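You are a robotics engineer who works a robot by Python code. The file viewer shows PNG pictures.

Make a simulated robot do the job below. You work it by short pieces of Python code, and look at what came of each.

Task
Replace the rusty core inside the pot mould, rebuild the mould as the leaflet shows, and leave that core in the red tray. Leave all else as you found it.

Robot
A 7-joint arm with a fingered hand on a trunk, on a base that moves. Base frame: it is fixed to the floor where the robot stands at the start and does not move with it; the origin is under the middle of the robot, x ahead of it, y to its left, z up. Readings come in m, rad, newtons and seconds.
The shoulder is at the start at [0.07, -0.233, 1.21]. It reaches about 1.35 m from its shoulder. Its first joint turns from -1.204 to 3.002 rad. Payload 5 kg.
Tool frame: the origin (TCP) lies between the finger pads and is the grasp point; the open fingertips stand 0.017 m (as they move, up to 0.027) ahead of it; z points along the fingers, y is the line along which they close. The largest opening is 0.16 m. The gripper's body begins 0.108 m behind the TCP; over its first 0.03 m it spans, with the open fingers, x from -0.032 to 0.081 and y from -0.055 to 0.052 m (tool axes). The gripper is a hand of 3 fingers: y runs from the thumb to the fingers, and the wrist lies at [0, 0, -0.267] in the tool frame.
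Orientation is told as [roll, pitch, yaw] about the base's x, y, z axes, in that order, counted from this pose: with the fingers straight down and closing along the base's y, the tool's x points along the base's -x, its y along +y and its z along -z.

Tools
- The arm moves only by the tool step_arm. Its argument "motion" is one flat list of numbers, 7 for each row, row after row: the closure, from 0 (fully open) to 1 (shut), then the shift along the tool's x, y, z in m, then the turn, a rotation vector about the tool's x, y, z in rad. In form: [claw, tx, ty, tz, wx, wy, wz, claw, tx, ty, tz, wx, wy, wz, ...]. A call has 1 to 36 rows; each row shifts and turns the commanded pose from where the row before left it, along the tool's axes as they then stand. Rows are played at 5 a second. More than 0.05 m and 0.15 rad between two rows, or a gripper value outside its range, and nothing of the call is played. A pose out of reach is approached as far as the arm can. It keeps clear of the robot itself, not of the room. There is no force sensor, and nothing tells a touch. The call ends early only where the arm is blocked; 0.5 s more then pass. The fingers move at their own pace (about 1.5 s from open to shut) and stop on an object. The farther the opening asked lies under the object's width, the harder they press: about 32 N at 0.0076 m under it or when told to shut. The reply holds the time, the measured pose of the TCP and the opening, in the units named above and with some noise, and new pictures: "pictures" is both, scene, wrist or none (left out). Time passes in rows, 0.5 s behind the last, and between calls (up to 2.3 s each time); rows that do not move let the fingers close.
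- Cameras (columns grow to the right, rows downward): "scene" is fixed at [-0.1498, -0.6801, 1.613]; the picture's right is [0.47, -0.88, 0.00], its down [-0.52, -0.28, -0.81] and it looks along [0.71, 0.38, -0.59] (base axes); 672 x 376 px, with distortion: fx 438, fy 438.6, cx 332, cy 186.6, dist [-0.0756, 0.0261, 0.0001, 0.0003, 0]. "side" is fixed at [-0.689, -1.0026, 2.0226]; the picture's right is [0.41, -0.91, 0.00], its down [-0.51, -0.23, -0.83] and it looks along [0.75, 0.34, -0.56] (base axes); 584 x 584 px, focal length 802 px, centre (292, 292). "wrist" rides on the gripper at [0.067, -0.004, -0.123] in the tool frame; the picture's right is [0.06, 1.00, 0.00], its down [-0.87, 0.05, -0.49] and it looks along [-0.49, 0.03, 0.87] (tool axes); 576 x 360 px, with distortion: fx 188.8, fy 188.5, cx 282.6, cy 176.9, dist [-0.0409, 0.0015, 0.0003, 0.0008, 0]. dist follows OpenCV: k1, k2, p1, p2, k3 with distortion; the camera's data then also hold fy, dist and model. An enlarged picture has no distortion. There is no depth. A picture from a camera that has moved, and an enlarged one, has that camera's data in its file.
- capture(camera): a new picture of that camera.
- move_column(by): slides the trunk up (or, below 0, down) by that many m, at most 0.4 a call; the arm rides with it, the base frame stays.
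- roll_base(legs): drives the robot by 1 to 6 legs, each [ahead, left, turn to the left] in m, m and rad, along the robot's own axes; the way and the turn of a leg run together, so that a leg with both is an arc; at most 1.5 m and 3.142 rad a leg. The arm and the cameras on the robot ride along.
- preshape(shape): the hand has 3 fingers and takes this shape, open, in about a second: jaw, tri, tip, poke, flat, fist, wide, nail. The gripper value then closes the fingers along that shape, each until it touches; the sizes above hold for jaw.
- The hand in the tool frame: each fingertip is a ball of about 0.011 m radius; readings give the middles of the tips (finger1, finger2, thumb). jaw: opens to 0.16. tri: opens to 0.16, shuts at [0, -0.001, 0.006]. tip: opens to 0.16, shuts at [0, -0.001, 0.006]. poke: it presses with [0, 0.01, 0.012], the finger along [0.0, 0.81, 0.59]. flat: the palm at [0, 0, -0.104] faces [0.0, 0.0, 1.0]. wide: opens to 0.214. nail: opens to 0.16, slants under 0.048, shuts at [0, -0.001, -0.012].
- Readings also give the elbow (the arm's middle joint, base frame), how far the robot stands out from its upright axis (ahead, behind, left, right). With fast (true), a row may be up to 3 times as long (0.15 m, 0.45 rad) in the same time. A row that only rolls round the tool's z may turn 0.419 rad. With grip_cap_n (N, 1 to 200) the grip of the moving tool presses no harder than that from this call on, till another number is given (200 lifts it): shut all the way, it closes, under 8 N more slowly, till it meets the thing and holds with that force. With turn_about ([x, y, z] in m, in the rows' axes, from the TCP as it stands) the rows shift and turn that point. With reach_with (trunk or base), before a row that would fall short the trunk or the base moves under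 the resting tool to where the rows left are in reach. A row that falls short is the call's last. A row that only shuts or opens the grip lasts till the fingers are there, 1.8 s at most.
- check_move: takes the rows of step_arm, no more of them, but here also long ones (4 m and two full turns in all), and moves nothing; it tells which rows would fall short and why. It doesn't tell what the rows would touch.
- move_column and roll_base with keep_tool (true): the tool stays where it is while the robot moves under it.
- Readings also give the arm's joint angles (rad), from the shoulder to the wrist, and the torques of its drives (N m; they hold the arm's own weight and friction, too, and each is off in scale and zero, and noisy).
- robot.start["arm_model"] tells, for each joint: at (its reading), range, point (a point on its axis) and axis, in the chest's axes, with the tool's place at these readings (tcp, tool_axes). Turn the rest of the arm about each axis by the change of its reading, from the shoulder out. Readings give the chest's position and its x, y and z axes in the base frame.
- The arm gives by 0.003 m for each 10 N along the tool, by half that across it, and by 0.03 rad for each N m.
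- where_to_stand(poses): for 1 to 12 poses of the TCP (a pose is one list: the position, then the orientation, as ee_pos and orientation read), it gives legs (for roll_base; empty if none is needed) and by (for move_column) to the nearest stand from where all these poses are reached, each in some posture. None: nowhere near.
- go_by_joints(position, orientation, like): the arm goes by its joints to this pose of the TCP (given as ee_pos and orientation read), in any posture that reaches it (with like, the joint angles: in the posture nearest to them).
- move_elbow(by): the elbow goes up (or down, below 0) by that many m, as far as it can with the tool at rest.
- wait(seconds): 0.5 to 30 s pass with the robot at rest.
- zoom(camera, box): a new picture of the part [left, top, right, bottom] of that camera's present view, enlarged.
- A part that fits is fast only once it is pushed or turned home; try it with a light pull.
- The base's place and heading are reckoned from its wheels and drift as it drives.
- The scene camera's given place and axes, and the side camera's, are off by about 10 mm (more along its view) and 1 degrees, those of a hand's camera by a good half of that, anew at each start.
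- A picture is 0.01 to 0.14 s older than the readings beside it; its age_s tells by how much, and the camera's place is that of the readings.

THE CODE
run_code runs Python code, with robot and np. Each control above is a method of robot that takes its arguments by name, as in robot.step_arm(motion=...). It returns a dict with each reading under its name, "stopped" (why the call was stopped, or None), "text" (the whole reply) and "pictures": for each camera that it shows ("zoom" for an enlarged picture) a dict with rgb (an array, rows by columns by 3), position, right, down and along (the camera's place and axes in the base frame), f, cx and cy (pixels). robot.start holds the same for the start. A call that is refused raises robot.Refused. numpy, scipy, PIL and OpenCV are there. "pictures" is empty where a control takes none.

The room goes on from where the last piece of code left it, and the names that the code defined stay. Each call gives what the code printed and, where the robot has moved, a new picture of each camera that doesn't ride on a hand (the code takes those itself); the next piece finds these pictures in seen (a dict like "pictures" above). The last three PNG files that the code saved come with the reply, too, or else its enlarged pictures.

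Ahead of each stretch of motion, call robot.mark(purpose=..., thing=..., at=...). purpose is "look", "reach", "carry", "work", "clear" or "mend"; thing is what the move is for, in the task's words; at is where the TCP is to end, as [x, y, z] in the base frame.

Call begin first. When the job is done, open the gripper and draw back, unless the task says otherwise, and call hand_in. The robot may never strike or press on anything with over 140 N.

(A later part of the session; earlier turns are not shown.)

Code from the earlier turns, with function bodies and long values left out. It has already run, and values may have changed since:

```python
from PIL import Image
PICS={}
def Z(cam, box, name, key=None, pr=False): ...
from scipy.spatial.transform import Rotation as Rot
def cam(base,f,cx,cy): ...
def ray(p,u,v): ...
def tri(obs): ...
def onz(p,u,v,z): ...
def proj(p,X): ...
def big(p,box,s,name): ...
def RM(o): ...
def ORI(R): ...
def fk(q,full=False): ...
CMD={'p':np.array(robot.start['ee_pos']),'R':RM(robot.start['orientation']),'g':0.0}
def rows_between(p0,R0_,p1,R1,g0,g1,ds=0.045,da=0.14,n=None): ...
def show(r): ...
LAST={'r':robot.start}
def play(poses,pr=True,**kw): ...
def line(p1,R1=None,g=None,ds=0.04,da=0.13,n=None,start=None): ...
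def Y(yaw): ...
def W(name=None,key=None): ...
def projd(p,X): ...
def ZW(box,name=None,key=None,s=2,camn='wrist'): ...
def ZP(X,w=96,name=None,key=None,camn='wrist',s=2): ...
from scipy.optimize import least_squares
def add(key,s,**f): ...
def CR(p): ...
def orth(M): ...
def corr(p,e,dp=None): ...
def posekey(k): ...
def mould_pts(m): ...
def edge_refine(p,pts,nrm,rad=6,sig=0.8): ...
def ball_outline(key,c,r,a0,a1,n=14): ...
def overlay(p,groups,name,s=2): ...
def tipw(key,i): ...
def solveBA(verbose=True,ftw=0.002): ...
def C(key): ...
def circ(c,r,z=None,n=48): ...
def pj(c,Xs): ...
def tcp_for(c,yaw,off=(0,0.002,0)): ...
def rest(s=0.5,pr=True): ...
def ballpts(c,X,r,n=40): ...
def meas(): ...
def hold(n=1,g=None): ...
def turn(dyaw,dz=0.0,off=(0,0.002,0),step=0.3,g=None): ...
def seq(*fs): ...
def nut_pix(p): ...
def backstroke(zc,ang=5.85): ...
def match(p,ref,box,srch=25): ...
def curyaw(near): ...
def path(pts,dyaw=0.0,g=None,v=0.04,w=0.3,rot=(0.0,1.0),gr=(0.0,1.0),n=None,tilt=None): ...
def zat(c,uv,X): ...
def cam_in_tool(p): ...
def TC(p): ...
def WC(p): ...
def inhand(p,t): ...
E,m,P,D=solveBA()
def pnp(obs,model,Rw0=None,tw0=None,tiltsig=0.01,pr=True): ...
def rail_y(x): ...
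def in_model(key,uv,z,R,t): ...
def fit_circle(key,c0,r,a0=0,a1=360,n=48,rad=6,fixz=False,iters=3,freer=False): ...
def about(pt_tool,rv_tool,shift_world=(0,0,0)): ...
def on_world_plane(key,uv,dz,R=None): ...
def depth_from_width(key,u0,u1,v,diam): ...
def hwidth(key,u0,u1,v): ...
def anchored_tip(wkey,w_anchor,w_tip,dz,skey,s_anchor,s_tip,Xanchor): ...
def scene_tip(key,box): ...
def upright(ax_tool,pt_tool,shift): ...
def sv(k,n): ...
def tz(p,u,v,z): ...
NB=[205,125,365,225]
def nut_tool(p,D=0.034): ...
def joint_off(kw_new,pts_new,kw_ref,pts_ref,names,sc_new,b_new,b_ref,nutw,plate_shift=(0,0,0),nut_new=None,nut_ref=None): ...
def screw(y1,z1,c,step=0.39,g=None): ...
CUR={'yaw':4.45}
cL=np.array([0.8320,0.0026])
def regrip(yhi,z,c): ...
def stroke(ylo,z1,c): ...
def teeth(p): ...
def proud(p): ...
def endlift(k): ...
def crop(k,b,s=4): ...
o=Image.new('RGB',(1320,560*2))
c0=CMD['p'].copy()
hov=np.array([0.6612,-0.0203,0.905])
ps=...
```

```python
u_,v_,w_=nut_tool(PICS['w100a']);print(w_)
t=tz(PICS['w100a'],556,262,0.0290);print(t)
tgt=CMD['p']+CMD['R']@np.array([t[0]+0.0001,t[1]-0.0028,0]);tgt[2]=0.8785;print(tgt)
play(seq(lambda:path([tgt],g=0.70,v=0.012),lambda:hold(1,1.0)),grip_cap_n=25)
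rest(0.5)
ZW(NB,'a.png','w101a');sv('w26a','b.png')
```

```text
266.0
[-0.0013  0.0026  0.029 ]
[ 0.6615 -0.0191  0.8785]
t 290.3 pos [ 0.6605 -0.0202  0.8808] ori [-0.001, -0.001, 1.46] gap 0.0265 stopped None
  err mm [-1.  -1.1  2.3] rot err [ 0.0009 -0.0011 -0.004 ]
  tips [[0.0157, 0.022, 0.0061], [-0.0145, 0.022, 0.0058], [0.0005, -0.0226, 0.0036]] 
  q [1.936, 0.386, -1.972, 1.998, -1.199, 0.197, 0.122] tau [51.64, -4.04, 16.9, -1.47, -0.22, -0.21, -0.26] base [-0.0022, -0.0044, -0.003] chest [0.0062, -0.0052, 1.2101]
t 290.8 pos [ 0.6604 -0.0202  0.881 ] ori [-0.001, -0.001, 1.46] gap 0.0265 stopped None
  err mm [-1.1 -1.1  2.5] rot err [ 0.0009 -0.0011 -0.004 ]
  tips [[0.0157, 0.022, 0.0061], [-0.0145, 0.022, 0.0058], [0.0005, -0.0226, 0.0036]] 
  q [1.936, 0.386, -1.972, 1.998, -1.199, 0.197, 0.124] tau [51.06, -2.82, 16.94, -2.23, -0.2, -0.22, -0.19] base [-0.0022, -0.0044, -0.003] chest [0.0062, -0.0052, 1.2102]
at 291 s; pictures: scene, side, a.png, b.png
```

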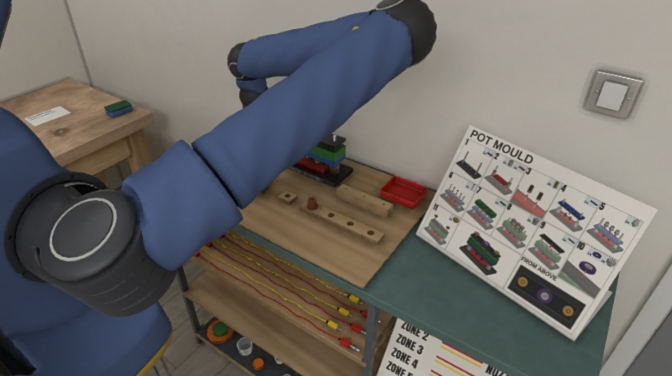

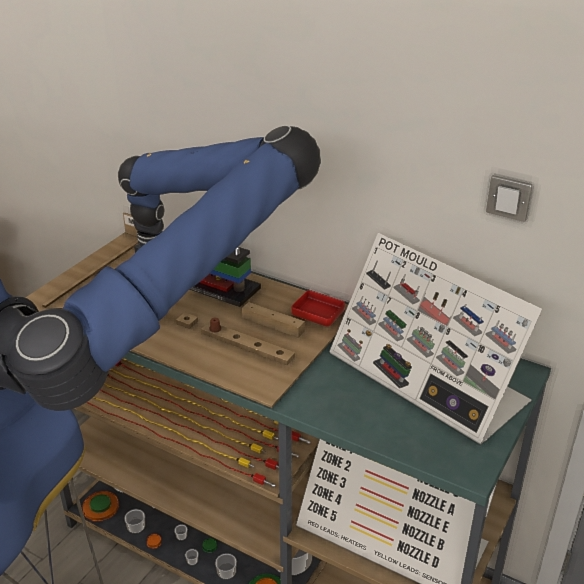

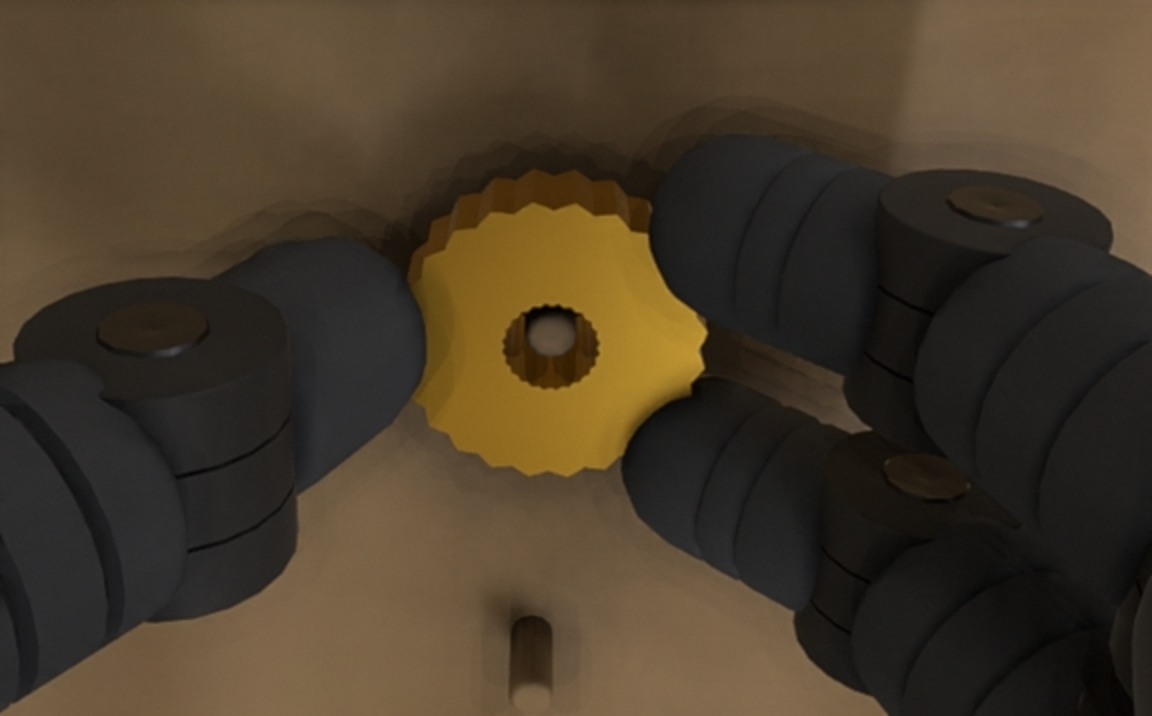

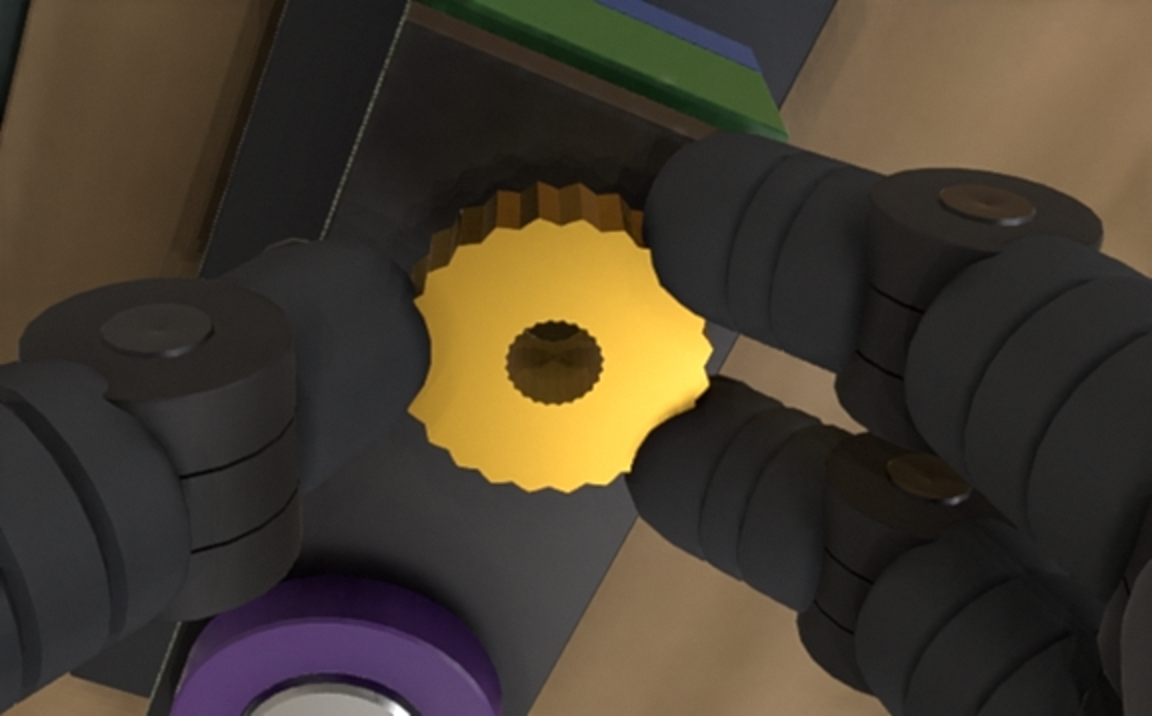

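```python
c0=CMD['p'].copy()
tgt=tcp_for([0.8143,-0.1658,1.025],4.1,(0,0.0023,0))
robot.mark(purpose='carry',thing='right brass nut of the mould',at=[float(tgt[0]),float(tgt[1]),1.006])
ps=path([c0+[0,0,.03],c0+[0.005,-0.004,.11],[0.74,-0.10,1.065],tgt+[-0.008,0.006,.04],tgt],dyaw=4.1-1.464,v=0.035,w=0.33,rot=(0.15,0.92))
print(len(ps))
play(ps,fast=True);rest(0.6);CUR['yaw']=4.1
ZW(NB,'a.png','w102a');ZW([290,105,360,155],'b.png','sc102',camn='scene');ZW([215,60,355,215],'c.png','w102b')
```

```text
14
t 294.0 pos [ 0.8117 -0.1642  1.0286] ori [0.0, -0.003, -2.188] gap 0.0001 stopped None
  err mm [-0.7  0.3  3.6] rot err [-0.0025  0.0017 -0.0048]
  tips [[0.0155, 0.0041, 0.0047], [-0.0149, 0.0044, 0.0056], [-0.0003, -0.0036, 0.0021]] 
  q [2.269, 0.417, -2.313, 1.698, -1.08, 0.567, -2.911] tau [52.04, -7.16, 14.88, -7.88, -0.26, -0.34, -0.05] base [-0.0022, -0.0044, -0.003] chest [0.0067, -0.0036, 1.2105]
t 294.6 pos [ 0.8116 -0.164   1.0286] ori [0.0, -0.001, -2.188] gap 0.0001 stopped None
  err mm [-0.8  0.5  3.6] rot err [-0.0008  0.0006 -0.0048]
  tips [[0.0155, 0.0041, 0.0047], [-0.0149, 0.0044, 0.0056], [-0.0003, -0.0036, 0.0021]] 
  q [2.269, 0.417, -2.313, 1.698, -1.08, 0.565, -2.909] tau [51.11, -6.35, 14.26, -8.14, -0.21, -0.29, -0.23] base [-0.0022, -0.0044, -0.003] chest [0.0066, -0.0036, 1.2105]
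at 295 s; pictures: scene, side, a.png, b.png, c.png
```

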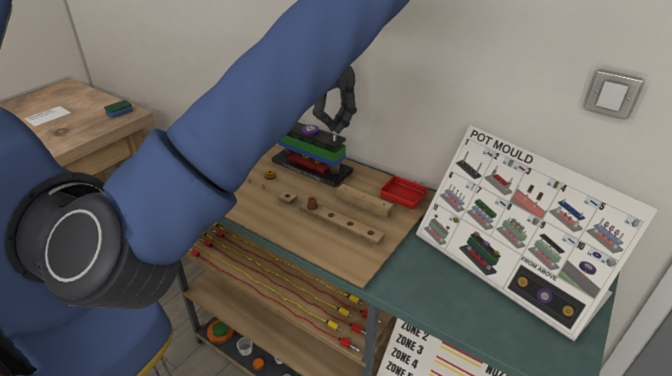

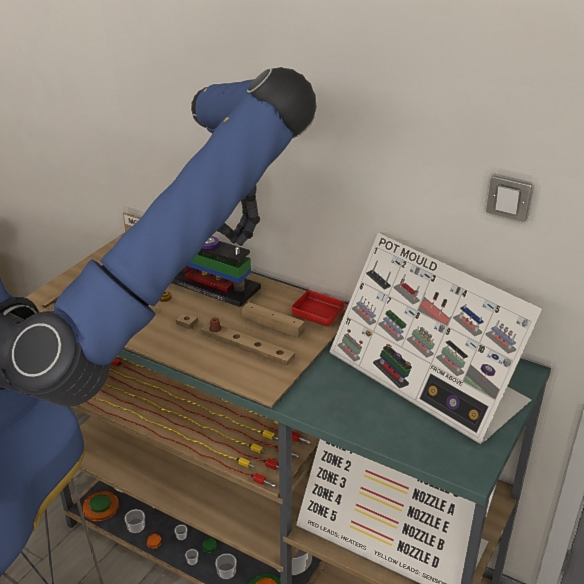

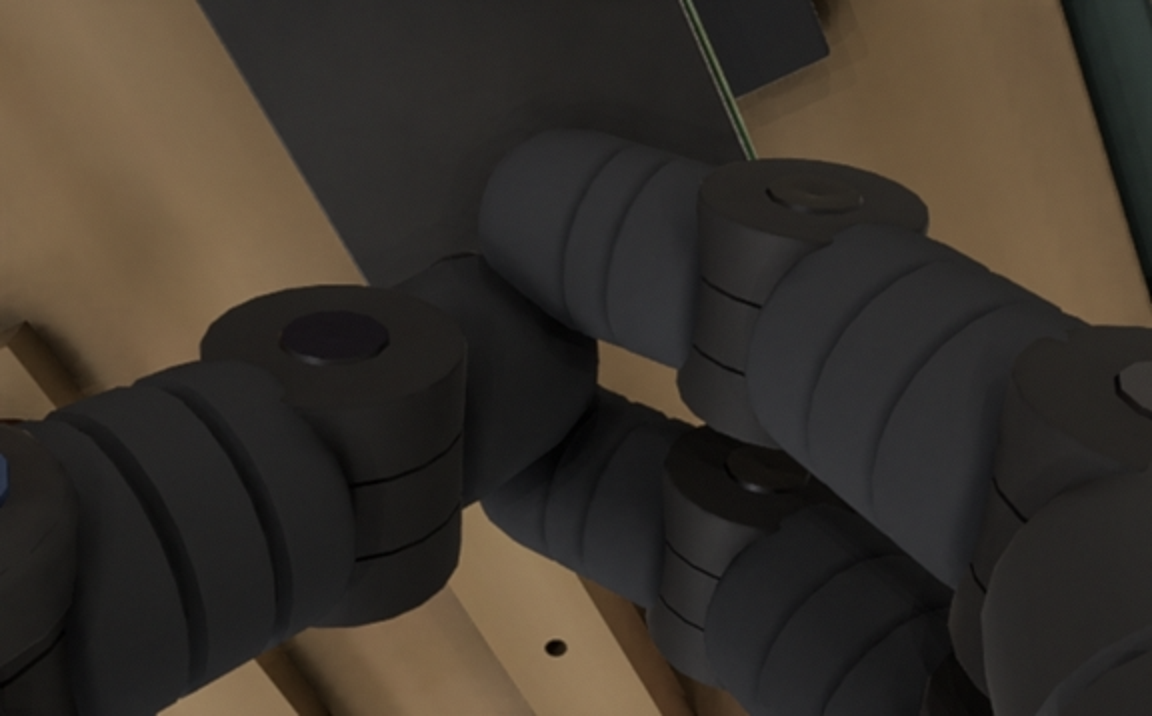

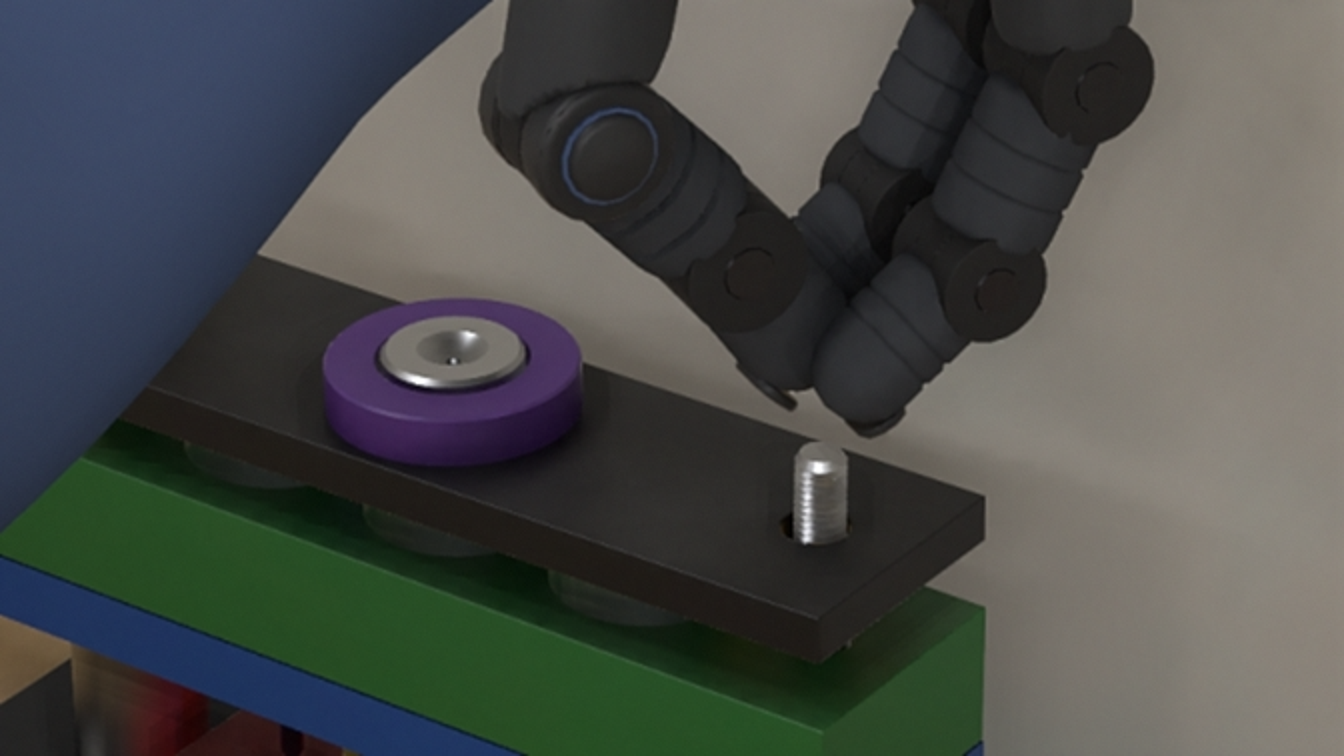

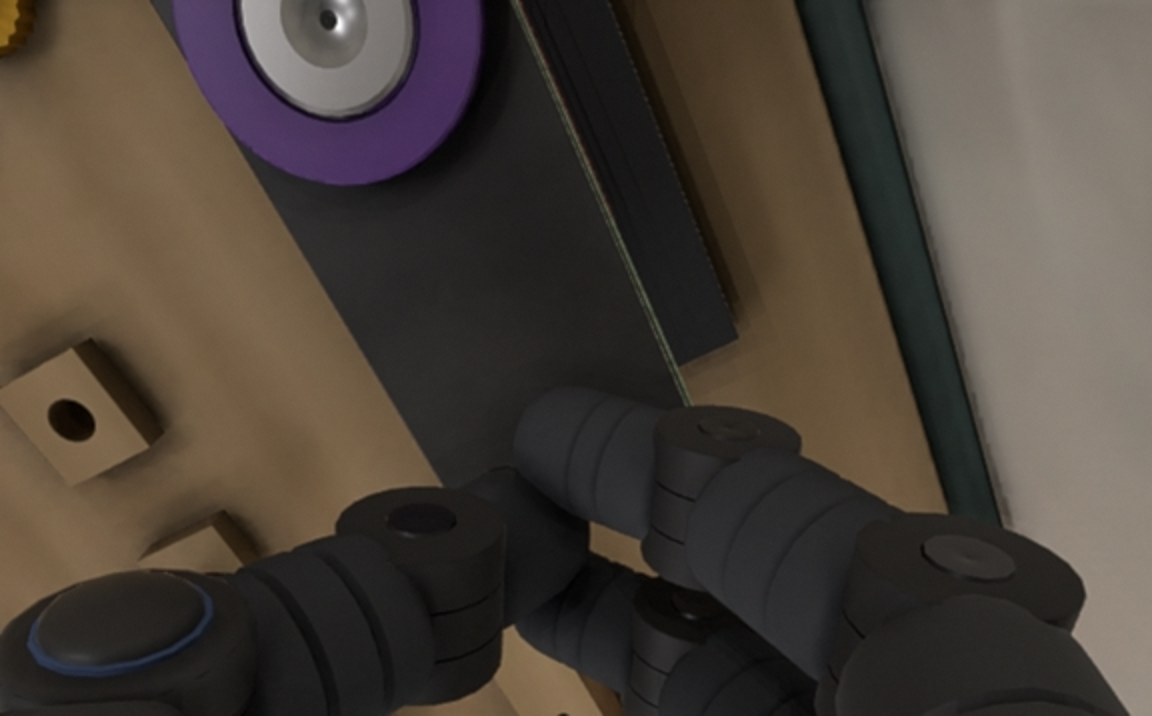

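```python
ZW([245,158,295,192],'a.png','sc103',camn='scene');W('b.png','w103');ZW([140,30,250,100],'c.png','w103a')
```

```text
at 295 s; pictures: a.png, b.png, c.png
```

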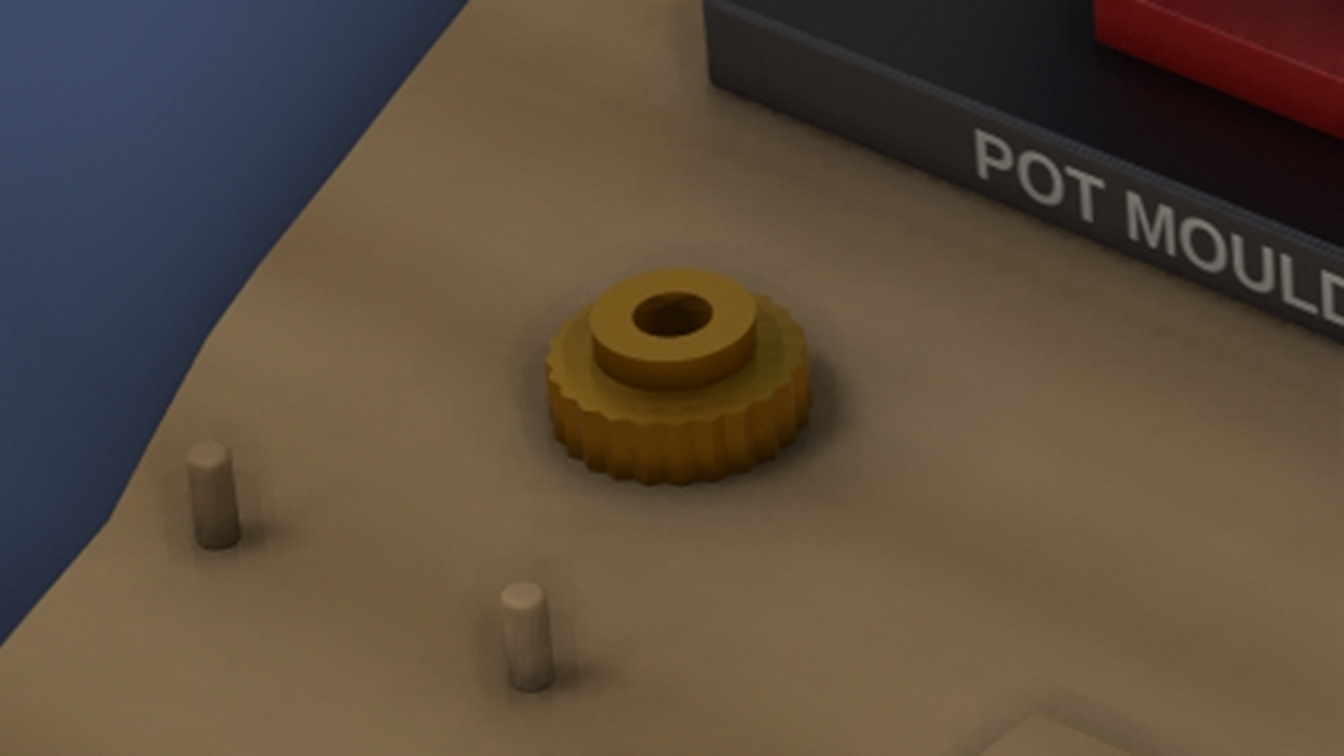

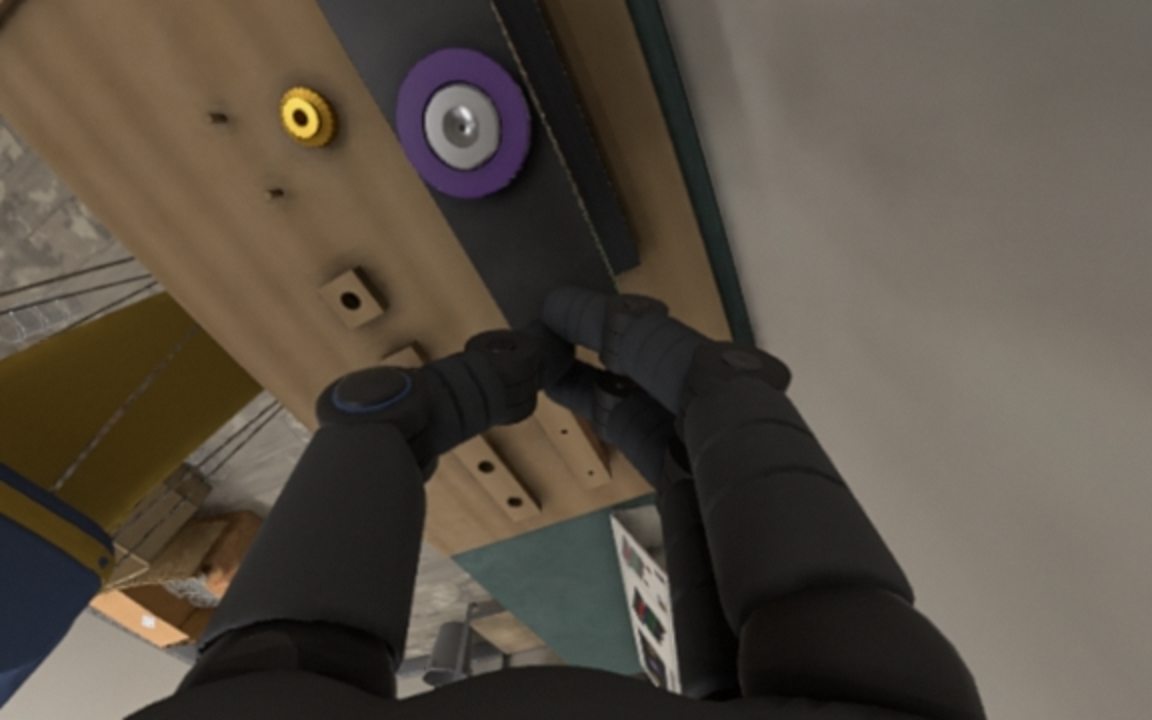

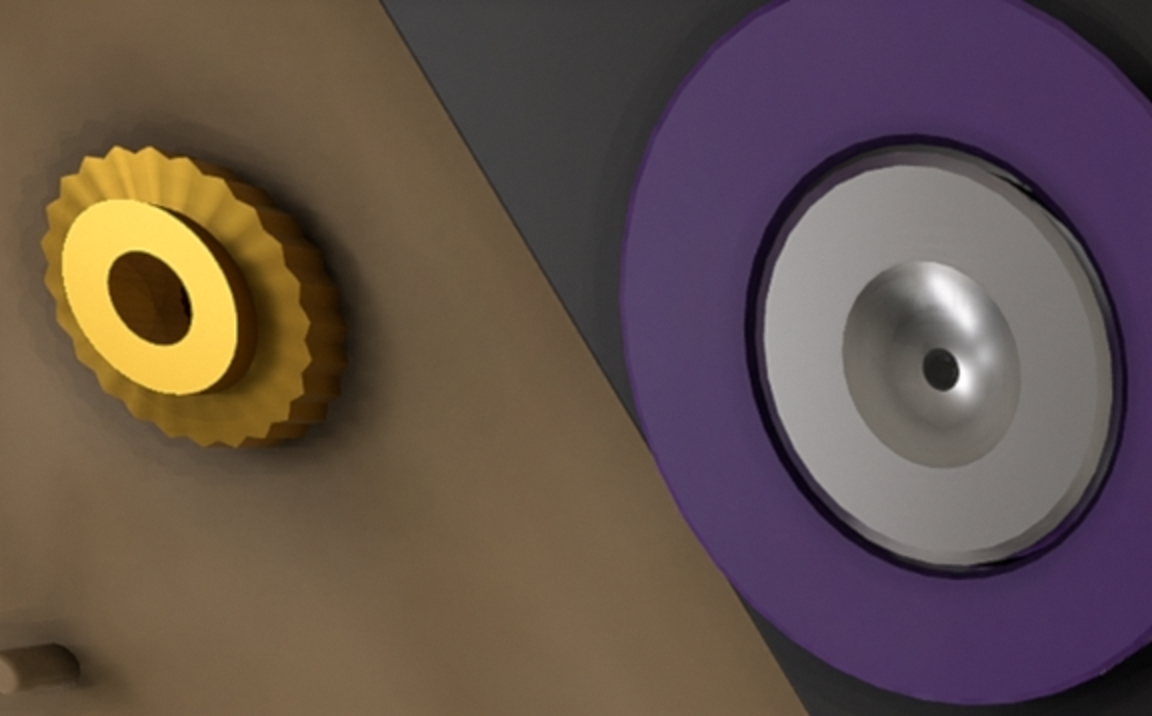

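```python
am=robot.start['arm_model'];print(am)
print(LAST['r']['text'])
sc=corr(PICS['sc103'],E['scene'])
print('scene: boss face',onz(sc,672/2,315/2,0.876),'pegs',onz(sc,208/2,456/2,0.8735),onz(sc,523/2,596/2,0.8735))
wp=WC(PICS['w103a']);print('wrist: boss face',onz(wp,150/2,297/2,0.876),'bush',onz(wp,936/2,366/2,0.9955))
w=WC(PICS['w103'])
for nm,uv,z in [('board front',(0,95),0.861),('board front',(455,553),0.861),('peg1',(210,118),0.8735),('peg2',(270,193),0.8735),('cube hole',(350,300),0.873)]:
    print(nm,onz(w,uv[0]/2,uv[1]/2,z).round(4))
print({k:np.round(v,4) for k,v in P.items()} if isinstance(P,dict) else P)
```

```text
{'at': [2.29179, -0.23213, -1.63607, 1.71531, -1.19747, 0.64979, 2.05024], 'range': [[-1.15192, 2.96706], [-0.40143, 2.56563], [-2.56563, 2.56563], [0.03491, 2.51327], [-1.46608, 1.46608], [-2.00713, 2.00713], [-3.00197, 3.00197]], 'point': [[0.0656, -0.1453, 0.0008], [0.0656, -0.2333, 0.0008], [0.1884, -0.1945, 0.1095], [0.47, -0.0675, 0.3555], [0.3981, 0.3399, 0.2547], [0.4491, 0.3662, 0.18], [0.4494, 0.3662, 0.125]], 'axis': [[0.0, -1.0, 0.0], [0.6629, 0.0, -0.7487], [0.7287, 0.2299, 0.6451], [-0.6727, 0.0635, 0.7372], [0.7026, 0.3673, 0.6095], [-0.4614, 0.8872, -0.0028], [0.0062, 0.0001, -1.0]], 'slides': [False, False, False, False, False, False, False], 'tcp': [0.4508, 0.3663, -0.0867], 'tool_axes': [[-1.0, -0.0002, -0.0062], [-0.0002, 1.0, 0.0001], [0.0062, 0.0001, -1.0]]}
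time: 294.6
ee_pos: [0.8116, -0.164, 1.0286]
orientation: [0.0, -0.001, -2.188]
finger_gap: 0.0001
shape: jaw
fingertips: [[0.0155, 0.0041, 0.0047], [-0.0149, 0.0044, 0.0056], [-0.0003, -0.0036, 0.0021]]
joint angles: [2.269, 0.417, -2.313, 1.698, -1.08, 0.565, -2.909]
joint torques: [51.11, -6.35, 14.26, -8.14, -0.21, -0.29, -0.23]
elbow: [0.4892, -0.4354, 1.5266]
trunk travel left (down, up): [-0.6, 0.34]
robot x, y, heading: [-0.0022, -0.0044, -0.003]
stands out: [0.877, 0.28, 0.28, 0.537]
chest position: [0.0066, -0.0036, 1.2105]
chest axes: [[1.0, 0.0, -0.0048], [0.0, 1.0, 0.0032], [0.0048, -0.0032, 1.0]]
scene: boss face [0.7198 0.0001 0.876 ] pegs [0.6661 0.0365 0.8735] [ 0.6602 -0.0179  0.8735]
wrist: boss face [ 0.7175 -0.0001  0.876 ] bush [ 0.8225 -0.0808  0.9955]
board front [0.5599 0.1083 0.861 ]
board front [ 0.4908 -0.4176  0.861 ]
peg1 [0.6696 0.0237 0.8735]
peg2 [ 0.6639 -0.0246  0.8735]
cube hole [ 0.6497 -0.1084  0.873 ]
{'studL': array([0.8323, 0.0026, 1.    ]), 'studR': array([ 0.8144, -0.1656,  1.    ]), 'bush': array([ 0.8234, -0.0815,  0.9941]), 'tp_fl': array([0.807 , 0.0251, 0.9822]), 'tp_fr': array([ 0.7849, -0.1823,  0.9822]), 'tp_bl': array([0.8618, 0.0192, 0.9822]), 'tp_br': array([ 0.8397, -0.1881,  0.9822]), 'g_fl': array([0.8072, 0.0251, 0.9602]), 'g_fr': array([ 0.785 , -0.1823,  0.9602]), 'g_bl': array([0.8617, 0.0193, 0.9602]), 'g_br': array([ 0.8395, -0.1881,  0.9602]), 'b_fl': array([0.7872, 0.0417, 0.876 ]), 'b_fr': array([ 0.762 , -0.1943,  0.876 ]), 'b_bl': array([0.8847, 0.0313, 0.876 ]), 'b_br': array([ 0.8595, -0.2047,  0.876 ]), 'blk': array([ 0.6499, -0.1076,  0.8747]), 'core': array([ 0.6344, -0.2514,  0.9006]), 'hole1': array([ 0.6407, -0.1918,  0.8745]), 'hole3': array([ 0.6277, -0.3108,  0.8746]), 'hole4': array([ 0.621 ,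 -0.3705,  0.8746]), 'peg1': array([0.6655, 0.0356, 0.8739]), 'peg2': array([ 0.6595, -0.0185,  0.8741]), 'pin1': array([ 0.736 , -0.2422,  0.8908]), 'pin2': array([ 0.7291, -0.3018,  0.8907]), 'pin3': array([ 0.7227, -0.3612,  0.8908]), 'r1f': array([0.9263, 0.1332, 0.8684]), 'r1n': array([0.5508, 0.1739, 0.8687]), 'r2f': array([0.9353, 0.2129, 0.8679]), 'r2n': array([0.5592, 0.2529, 0.8676])}
at 295 s; pictures: none, as the robot has not moved
```

```python
def chk(poses):
    p,R=CMD['p'],CMD['R'];rows=[]
    for (p1,R1,g) in poses:
        rows.append([float(g),*(R.T@(p1-p)),*Rot.from_matrix(R.T@R1).as_rotvec()]);p,R=np.array(p1),R1
    return robot.check_move(motion=[float(x) for x in np.ravel(rows)])
def YT(yaw,th): return Y(yaw)@Rot.from_rotvec([0,th,0]).as_matrix()
N0=np.array([0.7185,0.0,0.866])
for nm,y0,y1,S in [('fwd',2.3,3.035,[0.72,0.08,0.879]),('right',1.464,1.464,[0.72,0.03,0.879]),('left',-1.68,-1.68,[0.72,0.08,0.879])]:
    pre=[] if y0>0 else [(N0+[0,0,0.17],Y(2.0),0.7),(N0+[0,0,0.16],Y(0.0),0.7)]
    r=chk(pre+[(N0+[0,0,0.15],Y(y0),0.7),(N0,Y(y0),0.7),(N0+[0,0,0.04],Y(y0),0.7),(np.array(S)+[0,0,0.04],YT(y1,0.7),0.7),(np.array(S)+[0,0,0.02],YT(y1,1.1),0.7),(np.array(S),YT(y1,1.33),0.7)])
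    print(nm,r['text'])
```

```text
fwd would fall short: row 6 (row 6: the arm would meet the robot's body; short by 0.017 m and 0.209 rad; another posture of the arm reaches the last pose; with reach_with the robot looks for a place from which the rows are in reach)
fingertips at the last pose, as now bent (base frame): [[0.728, 0.075, 0.895], [0.721, 0.076, 0.866], [0.723, 0.084, 0.881]]
right would fall short: row 5, 6 (row 5: joint 2, 5 at its end (1 is at the shoulder); short by 0.016 m and 0.314 rad; no clear posture reaches the last pose from here; it does with the base 0.318 m ahead and 0.318 to the left and the trunk moved by -0.15; with reach_with the robot looks for a place from which the rows are in reach)
fingertips at the last pose, as now bent (base frame): [[0.715, 0.022, 0.895], [0.716, 0.029, 0.866], [0.724, 0.028, 0.881]]
left would fall short: row 3, 4, 5, 6 (row 3: joint 5, 7 at its end (1 is at the shoulder); short by 0.001 m and 0.087 rad; another posture of the arm reaches the last pose; with reach_with the robot looks for a place from which the rows are in reach)
fingertips at the last pose, as now bent (base frame): [[0.726, 0.088, 0.895], [0.725, 0.081, 0.866], [0.717, 0.083, 0.881]]
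at 295 s; pictures: scene, side
```

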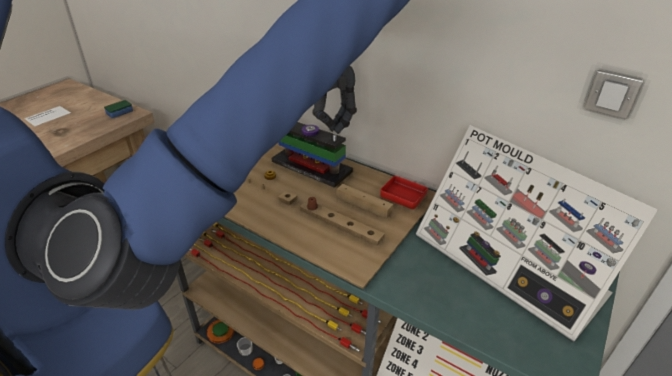

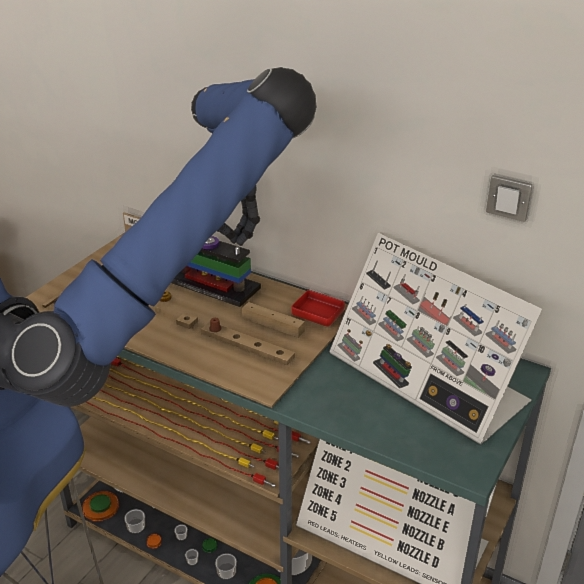

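```python
for y1 in [3.4,3.7,4.0,4.3,4.5]:
  for S in ([0.72,0.08,0.879],):
    y0=min(y1,4.4)
    r=chk([(N0+[0,0,0.17],Y(y0),0.7),(N0,Y(y0),0.7),(N0+[0,0,0.04],Y(y0),0.7),(np.array(S)+[0,0,0.04],YT(y1,0.7),0.7),(np.array(S)+[0,0,0.02],YT(y1,1.1),0.7),(np.array(S),YT(y1,1.33),0.7),(np.array(S),YT(y1,1.45),0.7)])
    print(y1,S,r['text'].split('\n')[0])
print('camera under')
for y1 in [0.3,0.8,1.464,2.2,3.035,3.7,4.3]:
    S=[0.72,0.06,0.879]
    r=chk([(N0+[0,0,0.17],Y((y1+4.1)/2),0.7),(N0+[0,0,0.1],Y(y1),0.7),(N0+[0,0,0.04],Y(y1),0.7),(np.array(S),YT(y1,-0.4),0.7),(np.array(S),YT(y1,-0.6),0.7),(np.array(S),YT(y1,-0.8),0.7),(np.array(S),YT(y1,-1.0),0.7)])
    print(y1,S,r['text'].split('\n')[0])
```

```text
3.4 [0.72, 0.08, 0.879] would fall short: row 6, 7 (row 6: joint 3, 5 at its end (1 is at the shoulder); short by 0.009 m and 0.105 rad; another posture of the arm reaches the last pose; with reach_with the robot looks for a place from which the rows are in reach)
3.7 [0.72, 0.08, 0.879] would fall short: row 6, 7 (row 6: joint 3, 7 at its end (1 is at the shoulder); short by 0.01 m and 0.122 rad; another posture of the arm reaches the last pose; with reach_with the robot looks for a place from which the rows are in reach)
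4.0 [0.72, 0.08, 0.879] would fall short: row 6, 7 (row 6: joint 3, 7 at its end (1 is at the shoulder); short by 0.016 m and 0.192 rad; another posture of the arm reaches the last pose; with reach_with the robot looks for a place from which the rows are in reach)
4.3 [0.72, 0.08, 0.879] would fall short: row 5, 6, 7 (row 5: joint 3, 7 at its end (1 is at the shoulder); short by 0.003 m and 0.052 rad; another posture of the arm reaches the last pose; with reach_with the robot looks for a place from which the rows are in reach)
4.5 [0.72, 0.08, 0.879] would fall short: row 5, 6, 7 (row 5: joint 3, 7 at its end (1 is at the shoulder); short by 0.009 m and 0.157 rad; another posture of the arm reaches the last pose; with reach_with the robot looks for a place from which the rows are in reach)
camera under
0.3 [0.72, 0.06, 0.879] every row is in reach
0.8 [0.72, 0.06, 0.879] every row is in reach
1.464 [0.72, 0.06, 0.879] every row is in reach
2.2 [0.72, 0.06, 0.879] every row is in reach
3.035 [0.72, 0.06, 0.879] would fall short: row 7 (row 7: joint 3 at its end (1 is at the shoulder); short by 0.001 m and 0.122 rad; another posture of the arm reaches the last pose; with reach_with the robot looks for a place from which the rows are in reach)
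3.7 [0.72, 0.06, 0.879] would fall short: row 6, 7 (row 6: joint 3, 5 at its end (1 is at the shoulder); short by 0.002 m and 0.14 rad; no clear posture reaches the last pose from here; it does with the base 0.071 m ahead and -0.071 to the left and the trunk moved by -0.15; it does with the tool turned by [0.244, 0.157, -0.436] rad about the base axes; with reach_with the robot looks for a place from which the rows are in reach)
4.3 [0.72, 0.06, 0.879] would fall short: row 6, 7 (row 6: joint 2, 3, 7 at its end (1 is at the shoulder); short by 0.001 m and 0.157 rad; no clear posture reaches the last pose from here; it does with the base 0.141 m ahead and 0.141 to the left; it does with the tool turned by [0.471, -0.209, 0.0] rad about the base axes; with reach_with the robot looks for a place from which the rows are in reach)
at 295 s; pictures: scene, side
```

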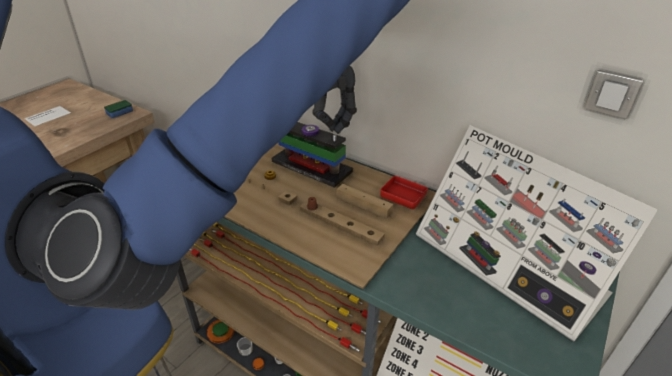

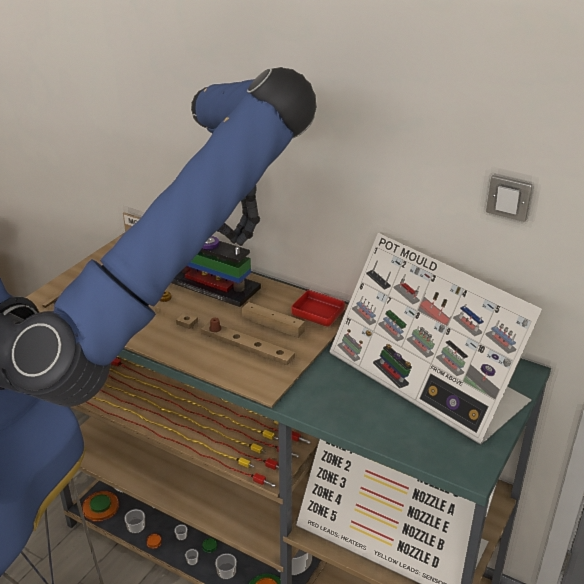

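```python
A0=np.array(am['at']);RG=np.array(am['range']);PT=np.array(am['point']);AX=np.array(am['axis']);AX/=np.linalg.norm(AX,axis=1)[:,None]
T0=np.array(am['tcp']);R0=np.array(am['tool_axes']).T
CH=np.array([0.0064,-0.003,1.2095]);CR=np.array([[1.0,0,-0.0048],[0,1,0.0032],[0.0048,-0.0032,1]]).T
def FK(q,dz=0,pts=False):
    R=np.eye(3);t=np.zeros(3);J=[]
    for i in range(7):
        J.append(R@PT[i]+t)
        Ri=Rot.from_rotvec(AX[i]*(q[i]-A0[i])).as_matrix();t=R@(PT[i]-Ri@PT[i])+t;R=R@Ri
    ch=CH+[0,0,dz]
    p=CR@(R@T0+t)+ch;Rr=CR@R@R0
    return (p,Rr,np.array(J)@CR.T+ch) if pts else (p,Rr)
q=np.array(LAST['r']['joint angles']);p_,R_,J=FK(q,pts=True);print(p_,ORI(R_),J.round(3))
def IK(p,R,q0,dz=0,wm=0.02):
    mid=RG.mean(1);hw=(RG[:,1]-RG[:,0])/2
    def res(q):
        a,b=FK(q,dz);return np.r_[(a-p)*100,Rot.from_matrix(b@R.T).as_rotvec()*30,wm*((q-mid)/hw)**5*5,0.02*(q-q0)]
    so=least_squares(res,np.clip(q0,RG[:,0]+1e-3,RG[:,1]-1e-3),bounds=(RG[:,0],RG[:,1]));return so.x,np.abs(so.fun[:6]).max()
for y1 in [2.6,3.035,3.4,3.8]:
  for dz in [0,-0.15,-0.3]:
    qq=np.array([2.1,0.3,-2.1,1.85,-1.1,0.3,1.6-y1]);out=[]
    for th in [0,0.4,0.8,1.1,1.25,1.4]:
        qq,e=IK(np.array([0.72,0.08,0.879]),YT(y1,th),qq,dz);out.append(round(e,2))
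    print(y1,dz,out,qq.round(2),'elbow',FK(qq,dz,True)[2][3].round(2))
```

```text
[ 0.8097 -0.1652  1.0322] [ 0.0047 -0.0043 -2.1906] [[ 0.072 -0.148  1.21 ]
 [ 0.072 -0.236  1.209]
 [ 0.19  -0.305  1.308]
 [ 0.491 -0.439  1.526]
 [ 0.761 -0.146  1.378]
 [ 0.808 -0.165  1.299]
 [ 0.809 -0.165  1.244]]
2.6 0 [np.float64(0.0), np.float64(0.0), np.float64(0.0), np.float64(1.74), np.float64(4.41), np.float64(7.27)] [ 2.09 -0.4  -2.4   1.95 -1.47 -0.36 -0.33] elbow [0.53 0.01 1.44]
2.6 -0.15 [np.float64(0.0), np.float64(0.0), np.float64(0.0), np.float64(0.0), np.float64(2.24), np.float64(4.88)] [ 2.37 -0.4  -2.29  2.04 -1.47 -0.21 -0.38] elbow [0.44 0.01 1.4 ]
2.6 -0.3 [np.float64(0.0), np.float64(0.0), np.float64(0.0), np.float64(0.0), np.float64(0.0), np.float64(1.97)] [ 2.61 -0.4  -2.22  2.03 -1.47 -0.07 -0.5 ] elbow [0.35 0.01 1.33]
3.035 0 [np.float64(0.0), np.float64(0.0), np.float64(0.0), np.float64(0.0), np.float64(2.53), np.float64(5.71)] [ 2.06 -0.4  -2.49  2.1  -1.47 -0.8  -0.34] elbow [0.53 0.   1.42]
3.035 -0.15 [np.float64(0.0), np.float64(0.0), np.float64(0.0), np.float64(0.0), np.float64(0.0), np.float64(2.82)] [ 2.35 -0.4  -2.36  2.22 -1.47 -0.64 -0.33] elbow [0.45 0.01 1.4 ]
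3.035 -0.3 [np.float64(0.0), np.float64(0.0), np.float64(0.0), np.float64(0.0), np.float64(0.0), np.float64(0.0)] [ 2.63 -0.36 -2.26  2.26 -1.38 -0.51 -0.45] elbow [ 0.35 -0.01  1.35]
3.4 0 [np.float64(0.0), np.float64(0.0), np.float64(0.0), np.float64(0.0), np.float64(0.43), np.float64(3.5)] [ 2.   -0.3  -2.57  2.18 -1.47 -1.27 -0.44] elbow [ 0.57 -0.05  1.4 ]
3.4 -0.15 [np.float64(0.0), np.float64(0.0), np.float64(0.0), np.float64(0.0), np.float64(0.0), np.float64(0.76)] [ 2.31 -0.4  -2.52  2.33 -1.47 -1.1  -0.27] elbow [0.47 0.   1.38]
3.4 -0.3 [np.float64(0.0), np.float64(0.0), np.float64(0.0), np.float64(0.0), np.float64(0.0), np.float64(0.0)] [ 2.5  -0.04 -2.25  2.38 -1.24 -0.97 -0.84] elbow [ 0.43 -0.19  1.34]
3.8 0 [np.float64(0.0), np.float64(0.0), np.float64(0.0), np.float64(0.0), np.float64(1.46), np.float64(4.69)] [ 1.88  0.35 -2.57  2.22  0.62 -0.98 -3.  ] elbow [ 0.59 -0.41  1.34]
3.8 -0.15 [np.float64(0.0), np.float64(0.0), np.float64(0.0), np.float64(0.0), np.float64(0.0), np.float64(1.19)] [ 2.09  0.4  -2.57  2.35  0.64 -0.99 -3.  ] elbow [ 0.54 -0.44  1.29]
3.8 -0.3 [np.float64(0.0), np.float64(0.0), np.float64(0.0), np.float64(0.0), np.float64(0.0), np.float64(0.0)] [ 1.83  0.74 -1.72  2.39 -0.38 -0.91 -2.65] elbow [ 0.5  -0.59  1.01]
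at 295 s; pictures: none, as the robot has not moved
```

```python
for y1 in [3.2,3.4,3.6]:
  for th in [1.25,1.36,1.45]:
    poses=[[*N0,*ORI(Y(3.9))],[0.73,0.085,0.879,*ORI(YT(y1,th))],[0.73,0.085,0.92,*ORI(YT(y1,0.8))]]
    r=robot.where_to_stand(poses=[[float(x) for x in p] for p in poses]);print(y1,th,r['text'].replace('\n',' | ')[:200])
for dz in [-0.15,-0.2,-0.25,-0.3]:
    qq=np.array(LAST['r']['joint angles']);print('dz',dz)
    for nm,p,R in [('hover',N0+[0,0,0.16],Y(3.9)),('pick',N0,Y(3.9)),('t0.5',[0.725,0.04,0.91],YT(3.7,0.5)),('t1',[0.73,0.07,0.91],YT(3.45,1.0)),('t1.2',[0.73,0.085,0.9],YT(3.35,1.2)),('set',[0.73,0.085,0.879],YT(3.3,1.38))]:
        qq,e=IK(np.array(p),R,qq,dz);print('  ',nm,round(e,2),qq.round(2),FK(qq,dz,True)[2][3].round(2))
```

```text
3.2 1.25 legs: [] | by: 0.0
3.2 1.36 legs: [] | by: 0.0
3.2 1.45 legs: [] | by: 0.0
3.4 1.25 legs: [] | by: 0.0
3.4 1.36 legs: [] | by: 0.0
3.4 1.45 legs: [] | by: 0.0
3.6 1.25 legs: [] | by: 0.0
3.6 1.36 legs: [] | by: 0.0
3.6 1.45 legs: [] | by: 0.0
dz -0.15
   hover 0.0 [ 2.44  0.24 -2.15  1.74 -1.12  0.78 -2.48] [ 0.44 -0.34  1.47]
   pick 0.0 [ 2.21  0.28 -2.11  1.84 -1.09  0.51 -2.39] [ 0.52 -0.36  1.37]
   t0.5 0.0 [ 2.15  0.47 -1.9   2.1  -1.03 -0.02 -2.04] [ 0.51 -0.46  1.33]
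   t1 0.0 [ 2.16  0.31 -2.    2.3  -1.1  -0.73 -1.49] [ 0.54 -0.37  1.35]
   t1.2 0.0 [ 2.29 -0.05 -2.25  2.31 -1.23 -0.91 -0.91] [ 0.51 -0.18  1.41]
   set 0.54 [ 2.31 -0.4  -2.46  2.28 -1.47 -0.96 -0.3 ] [0.47 0.   1.38]
dz -0.2
   hover 0.0 [ 2.51  0.22 -2.18  1.69 -1.13  0.87 -2.52] [ 0.42 -0.33  1.44]
   pick 0.0 [ 2.29  0.27 -2.12  1.82 -1.1   0.59 -2.41] [ 0.5  -0.36  1.35]
   t0.5 0.0 [ 2.22  0.47 -1.89  2.08 -1.04  0.07 -2.04] [ 0.49 -0.46  1.31]
   t1 0.0 [ 2.24  0.33 -1.97  2.29 -1.09 -0.63 -1.51] [ 0.51 -0.39  1.33]
   t1.2 0.0 [ 2.36  0.03 -2.18  2.32 -1.19 -0.84 -1.01] [ 0.48 -0.22  1.39]
   set 0.0 [ 2.41 -0.35 -2.41  2.31 -1.4  -0.93 -0.39] [ 0.44 -0.02  1.38]
dz -0.25
   hover 0.0 [ 2.58  0.18 -2.22  1.63 -1.14  0.96 -2.58] [ 0.39 -0.31  1.42]
   pick 0.0 [ 2.36  0.26 -2.13  1.79 -1.1   0.67 -2.43] [ 0.47 -0.35  1.33]
   t0.5 0.0 [ 2.29  0.47 -1.88  2.04 -1.04  0.15 -2.05] [ 0.47 -0.46  1.29]
   t1 0.0 [ 2.31  0.35 -1.94  2.28 -1.09 -0.53 -1.53] [ 0.48 -0.4   1.31]
   t1.2 0.0 [ 2.41  0.1  -2.12  2.31 -1.17 -0.75 -1.11] [ 0.46 -0.26  1.36]
   set 0.0 [ 2.49 -0.24 -2.33  2.33 -1.33 -0.89 -0.56] [ 0.42 -0.08  1.37]
dz -0.3
   hover 0.0 [ 2.65  0.14 -2.28  1.56 -1.14  1.07 -2.65] [ 0.36 -0.29  1.39]
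   pick 0.0 [ 2.43  0.25 -2.15  1.75 -1.11  0.76 -2.47] [ 0.45 -0.34  1.31]
   t0.5 0.0 [ 2.36  0.46 -1.87  2.   -1.06  0.24 -2.07] [ 0.45 -0.46  1.27]
   t1 0.0 [ 2.37  0.38 -1.9   2.25 -1.09 -0.43 -1.56] [ 0.46 -0.41  1.28]
   t1.2 0.0 [ 2.46  0.16 -2.06  2.3  -1.16 -0.67 -1.19] [ 0.44 -0.3   1.33]
   set 0.0 [ 2.54 -0.13 -2.26  2.33 -1.27 -0.84 -0.73] [ 0.4  -0.14  1.35]
at 295 s; pictures: scene, side
```

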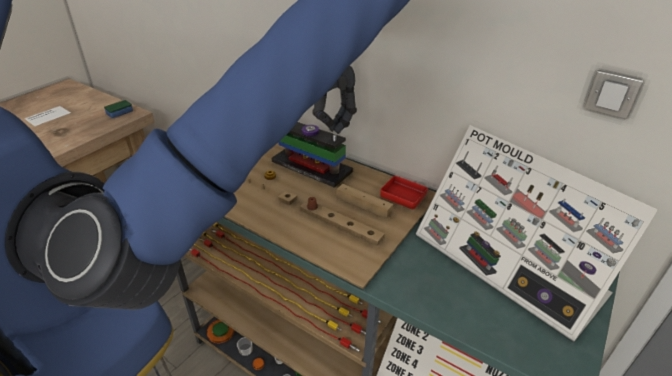

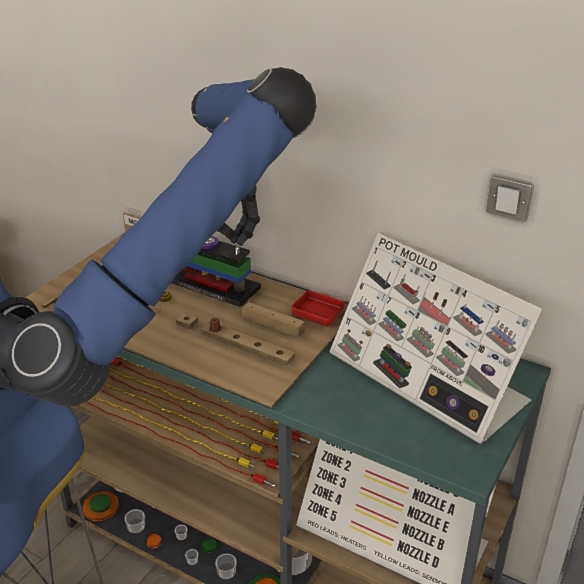

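```python
robot.mark(purpose='mend',thing='right brass nut of the mould (slipped out, lies upside down)',at=N0.tolist())
c0=CMD['p'].copy()
ps=path([c0+[-0.01,0.015,0.025],[0.735,-0.03,1.055],[0.7185,0.0,1.045]],dyaw=3.9-4.1,g=0.5,v=0.045)
play(ps);CUR['yaw']=3.9
r=robot.preshape(shape='nail');LAST['r']=r;CMD['g']=0.0;show(r)
r=robot.move_column(by=-0.3,keep_tool=True);LAST['r']=r;show(r);print(r['text'])
W('a.png','w104')
```

```text
t 296.2 pos [0.7184 0.0012 1.0507] ori [0.002, 0.002, -2.388] gap 0.0728 stopped None
  err mm [-0.1  1.2  5.7] rot err [-0.0044  0.0016 -0.0046]
  tips [[0.0153, 0.046, 0.0066], [-0.0155, 0.0467, 0.0072], [0.0004, -0.0487, 0.0049]] 
  q [2.262, 0.288, -2.1, 1.838, -1.1, 0.548, -2.391] tau [47.79, -2.8, 14.43, -6.84, -0.04, -0.18, 0.03] base [-0.0022, -0.0044, -0.003] chest [0.0048, -0.0032, 1.2091]
t 297.2 pos [0.719  0.0019 1.0507] ori [0.002, 0.001, -2.388] gap 0.1596 stopped None
  err mm [0.5 1.9 5.7] rot err [-0.0051  0.0023 -0.0046]
  tips [[0.0155, 0.0891, 0.007], [-0.0152, 0.089, 0.0069], [0.0004, -0.0908, 0.0058]] 
  q [2.262, 0.286, -2.1, 1.836, -1.101, 0.55, -2.391] tau [49.88, -2.19, 15.27, -7.82, -0.3, -0.34, -0.15] base [-0.0022, -0.0044, -0.003] chest [0.0048, -0.003, 1.2091]
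t 302.2 pos [0.7193 0.0015 1.0506] ori [0.002, 0.001, -2.388] gap 0.1595 stopped None
  err mm [0.8 1.5 5.6] rot err [-0.0051  0.0023 -0.0046]
  tips [[0.0152, 0.0902, 0.0068], [-0.0153, 0.0902, 0.0056], [-0.0005, -0.092, 0.005]] 
  q [2.604, 0.162, -2.166, 1.494, -1.36, 1.026, -2.773] tau [40.26, 2.86, 10.64, -11.86, -0.11, -0.43, -0.27] base [-0.0022, -0.0044, -0.003] chest [0.0033, -0.0018, 0.911]
time: 302.2
ee_pos: [0.7193, 0.0015, 1.0506]
orientation: [0.002, 0.001, -2.388]
finger_gap: 0.1595
shape: nail
fingertips: [[0.0152, 0.0902, 0.0068], [-0.0153, 0.0902, 0.0056], [-0.0005, -0.092, 0.005]]
joint angles: [2.604, 0.162, -2.166, 1.494, -1.36, 1.026, -2.773]
joint torques: [40.26, 2.86, 10.64, -11.86, -0.11, -0.43, -0.27]
elbow: [0.3743, -0.293, 1.3799]
trunk travel left (down, up): [-0.3, 0.64]
robot x, y, heading: [-0.0022, -0.0044, -0.003]
stands out: [0.808, 0.28, 0.28, 0.389]
chest position: [0.0033, -0.0018, 0.911]
chest axes: [[1.0, 0.0, -0.0039], [0.0, 1.0, 0.002], [0.0039, -0.002, 1.0]]
at 302 s; pictures: scene, side, a.png
```

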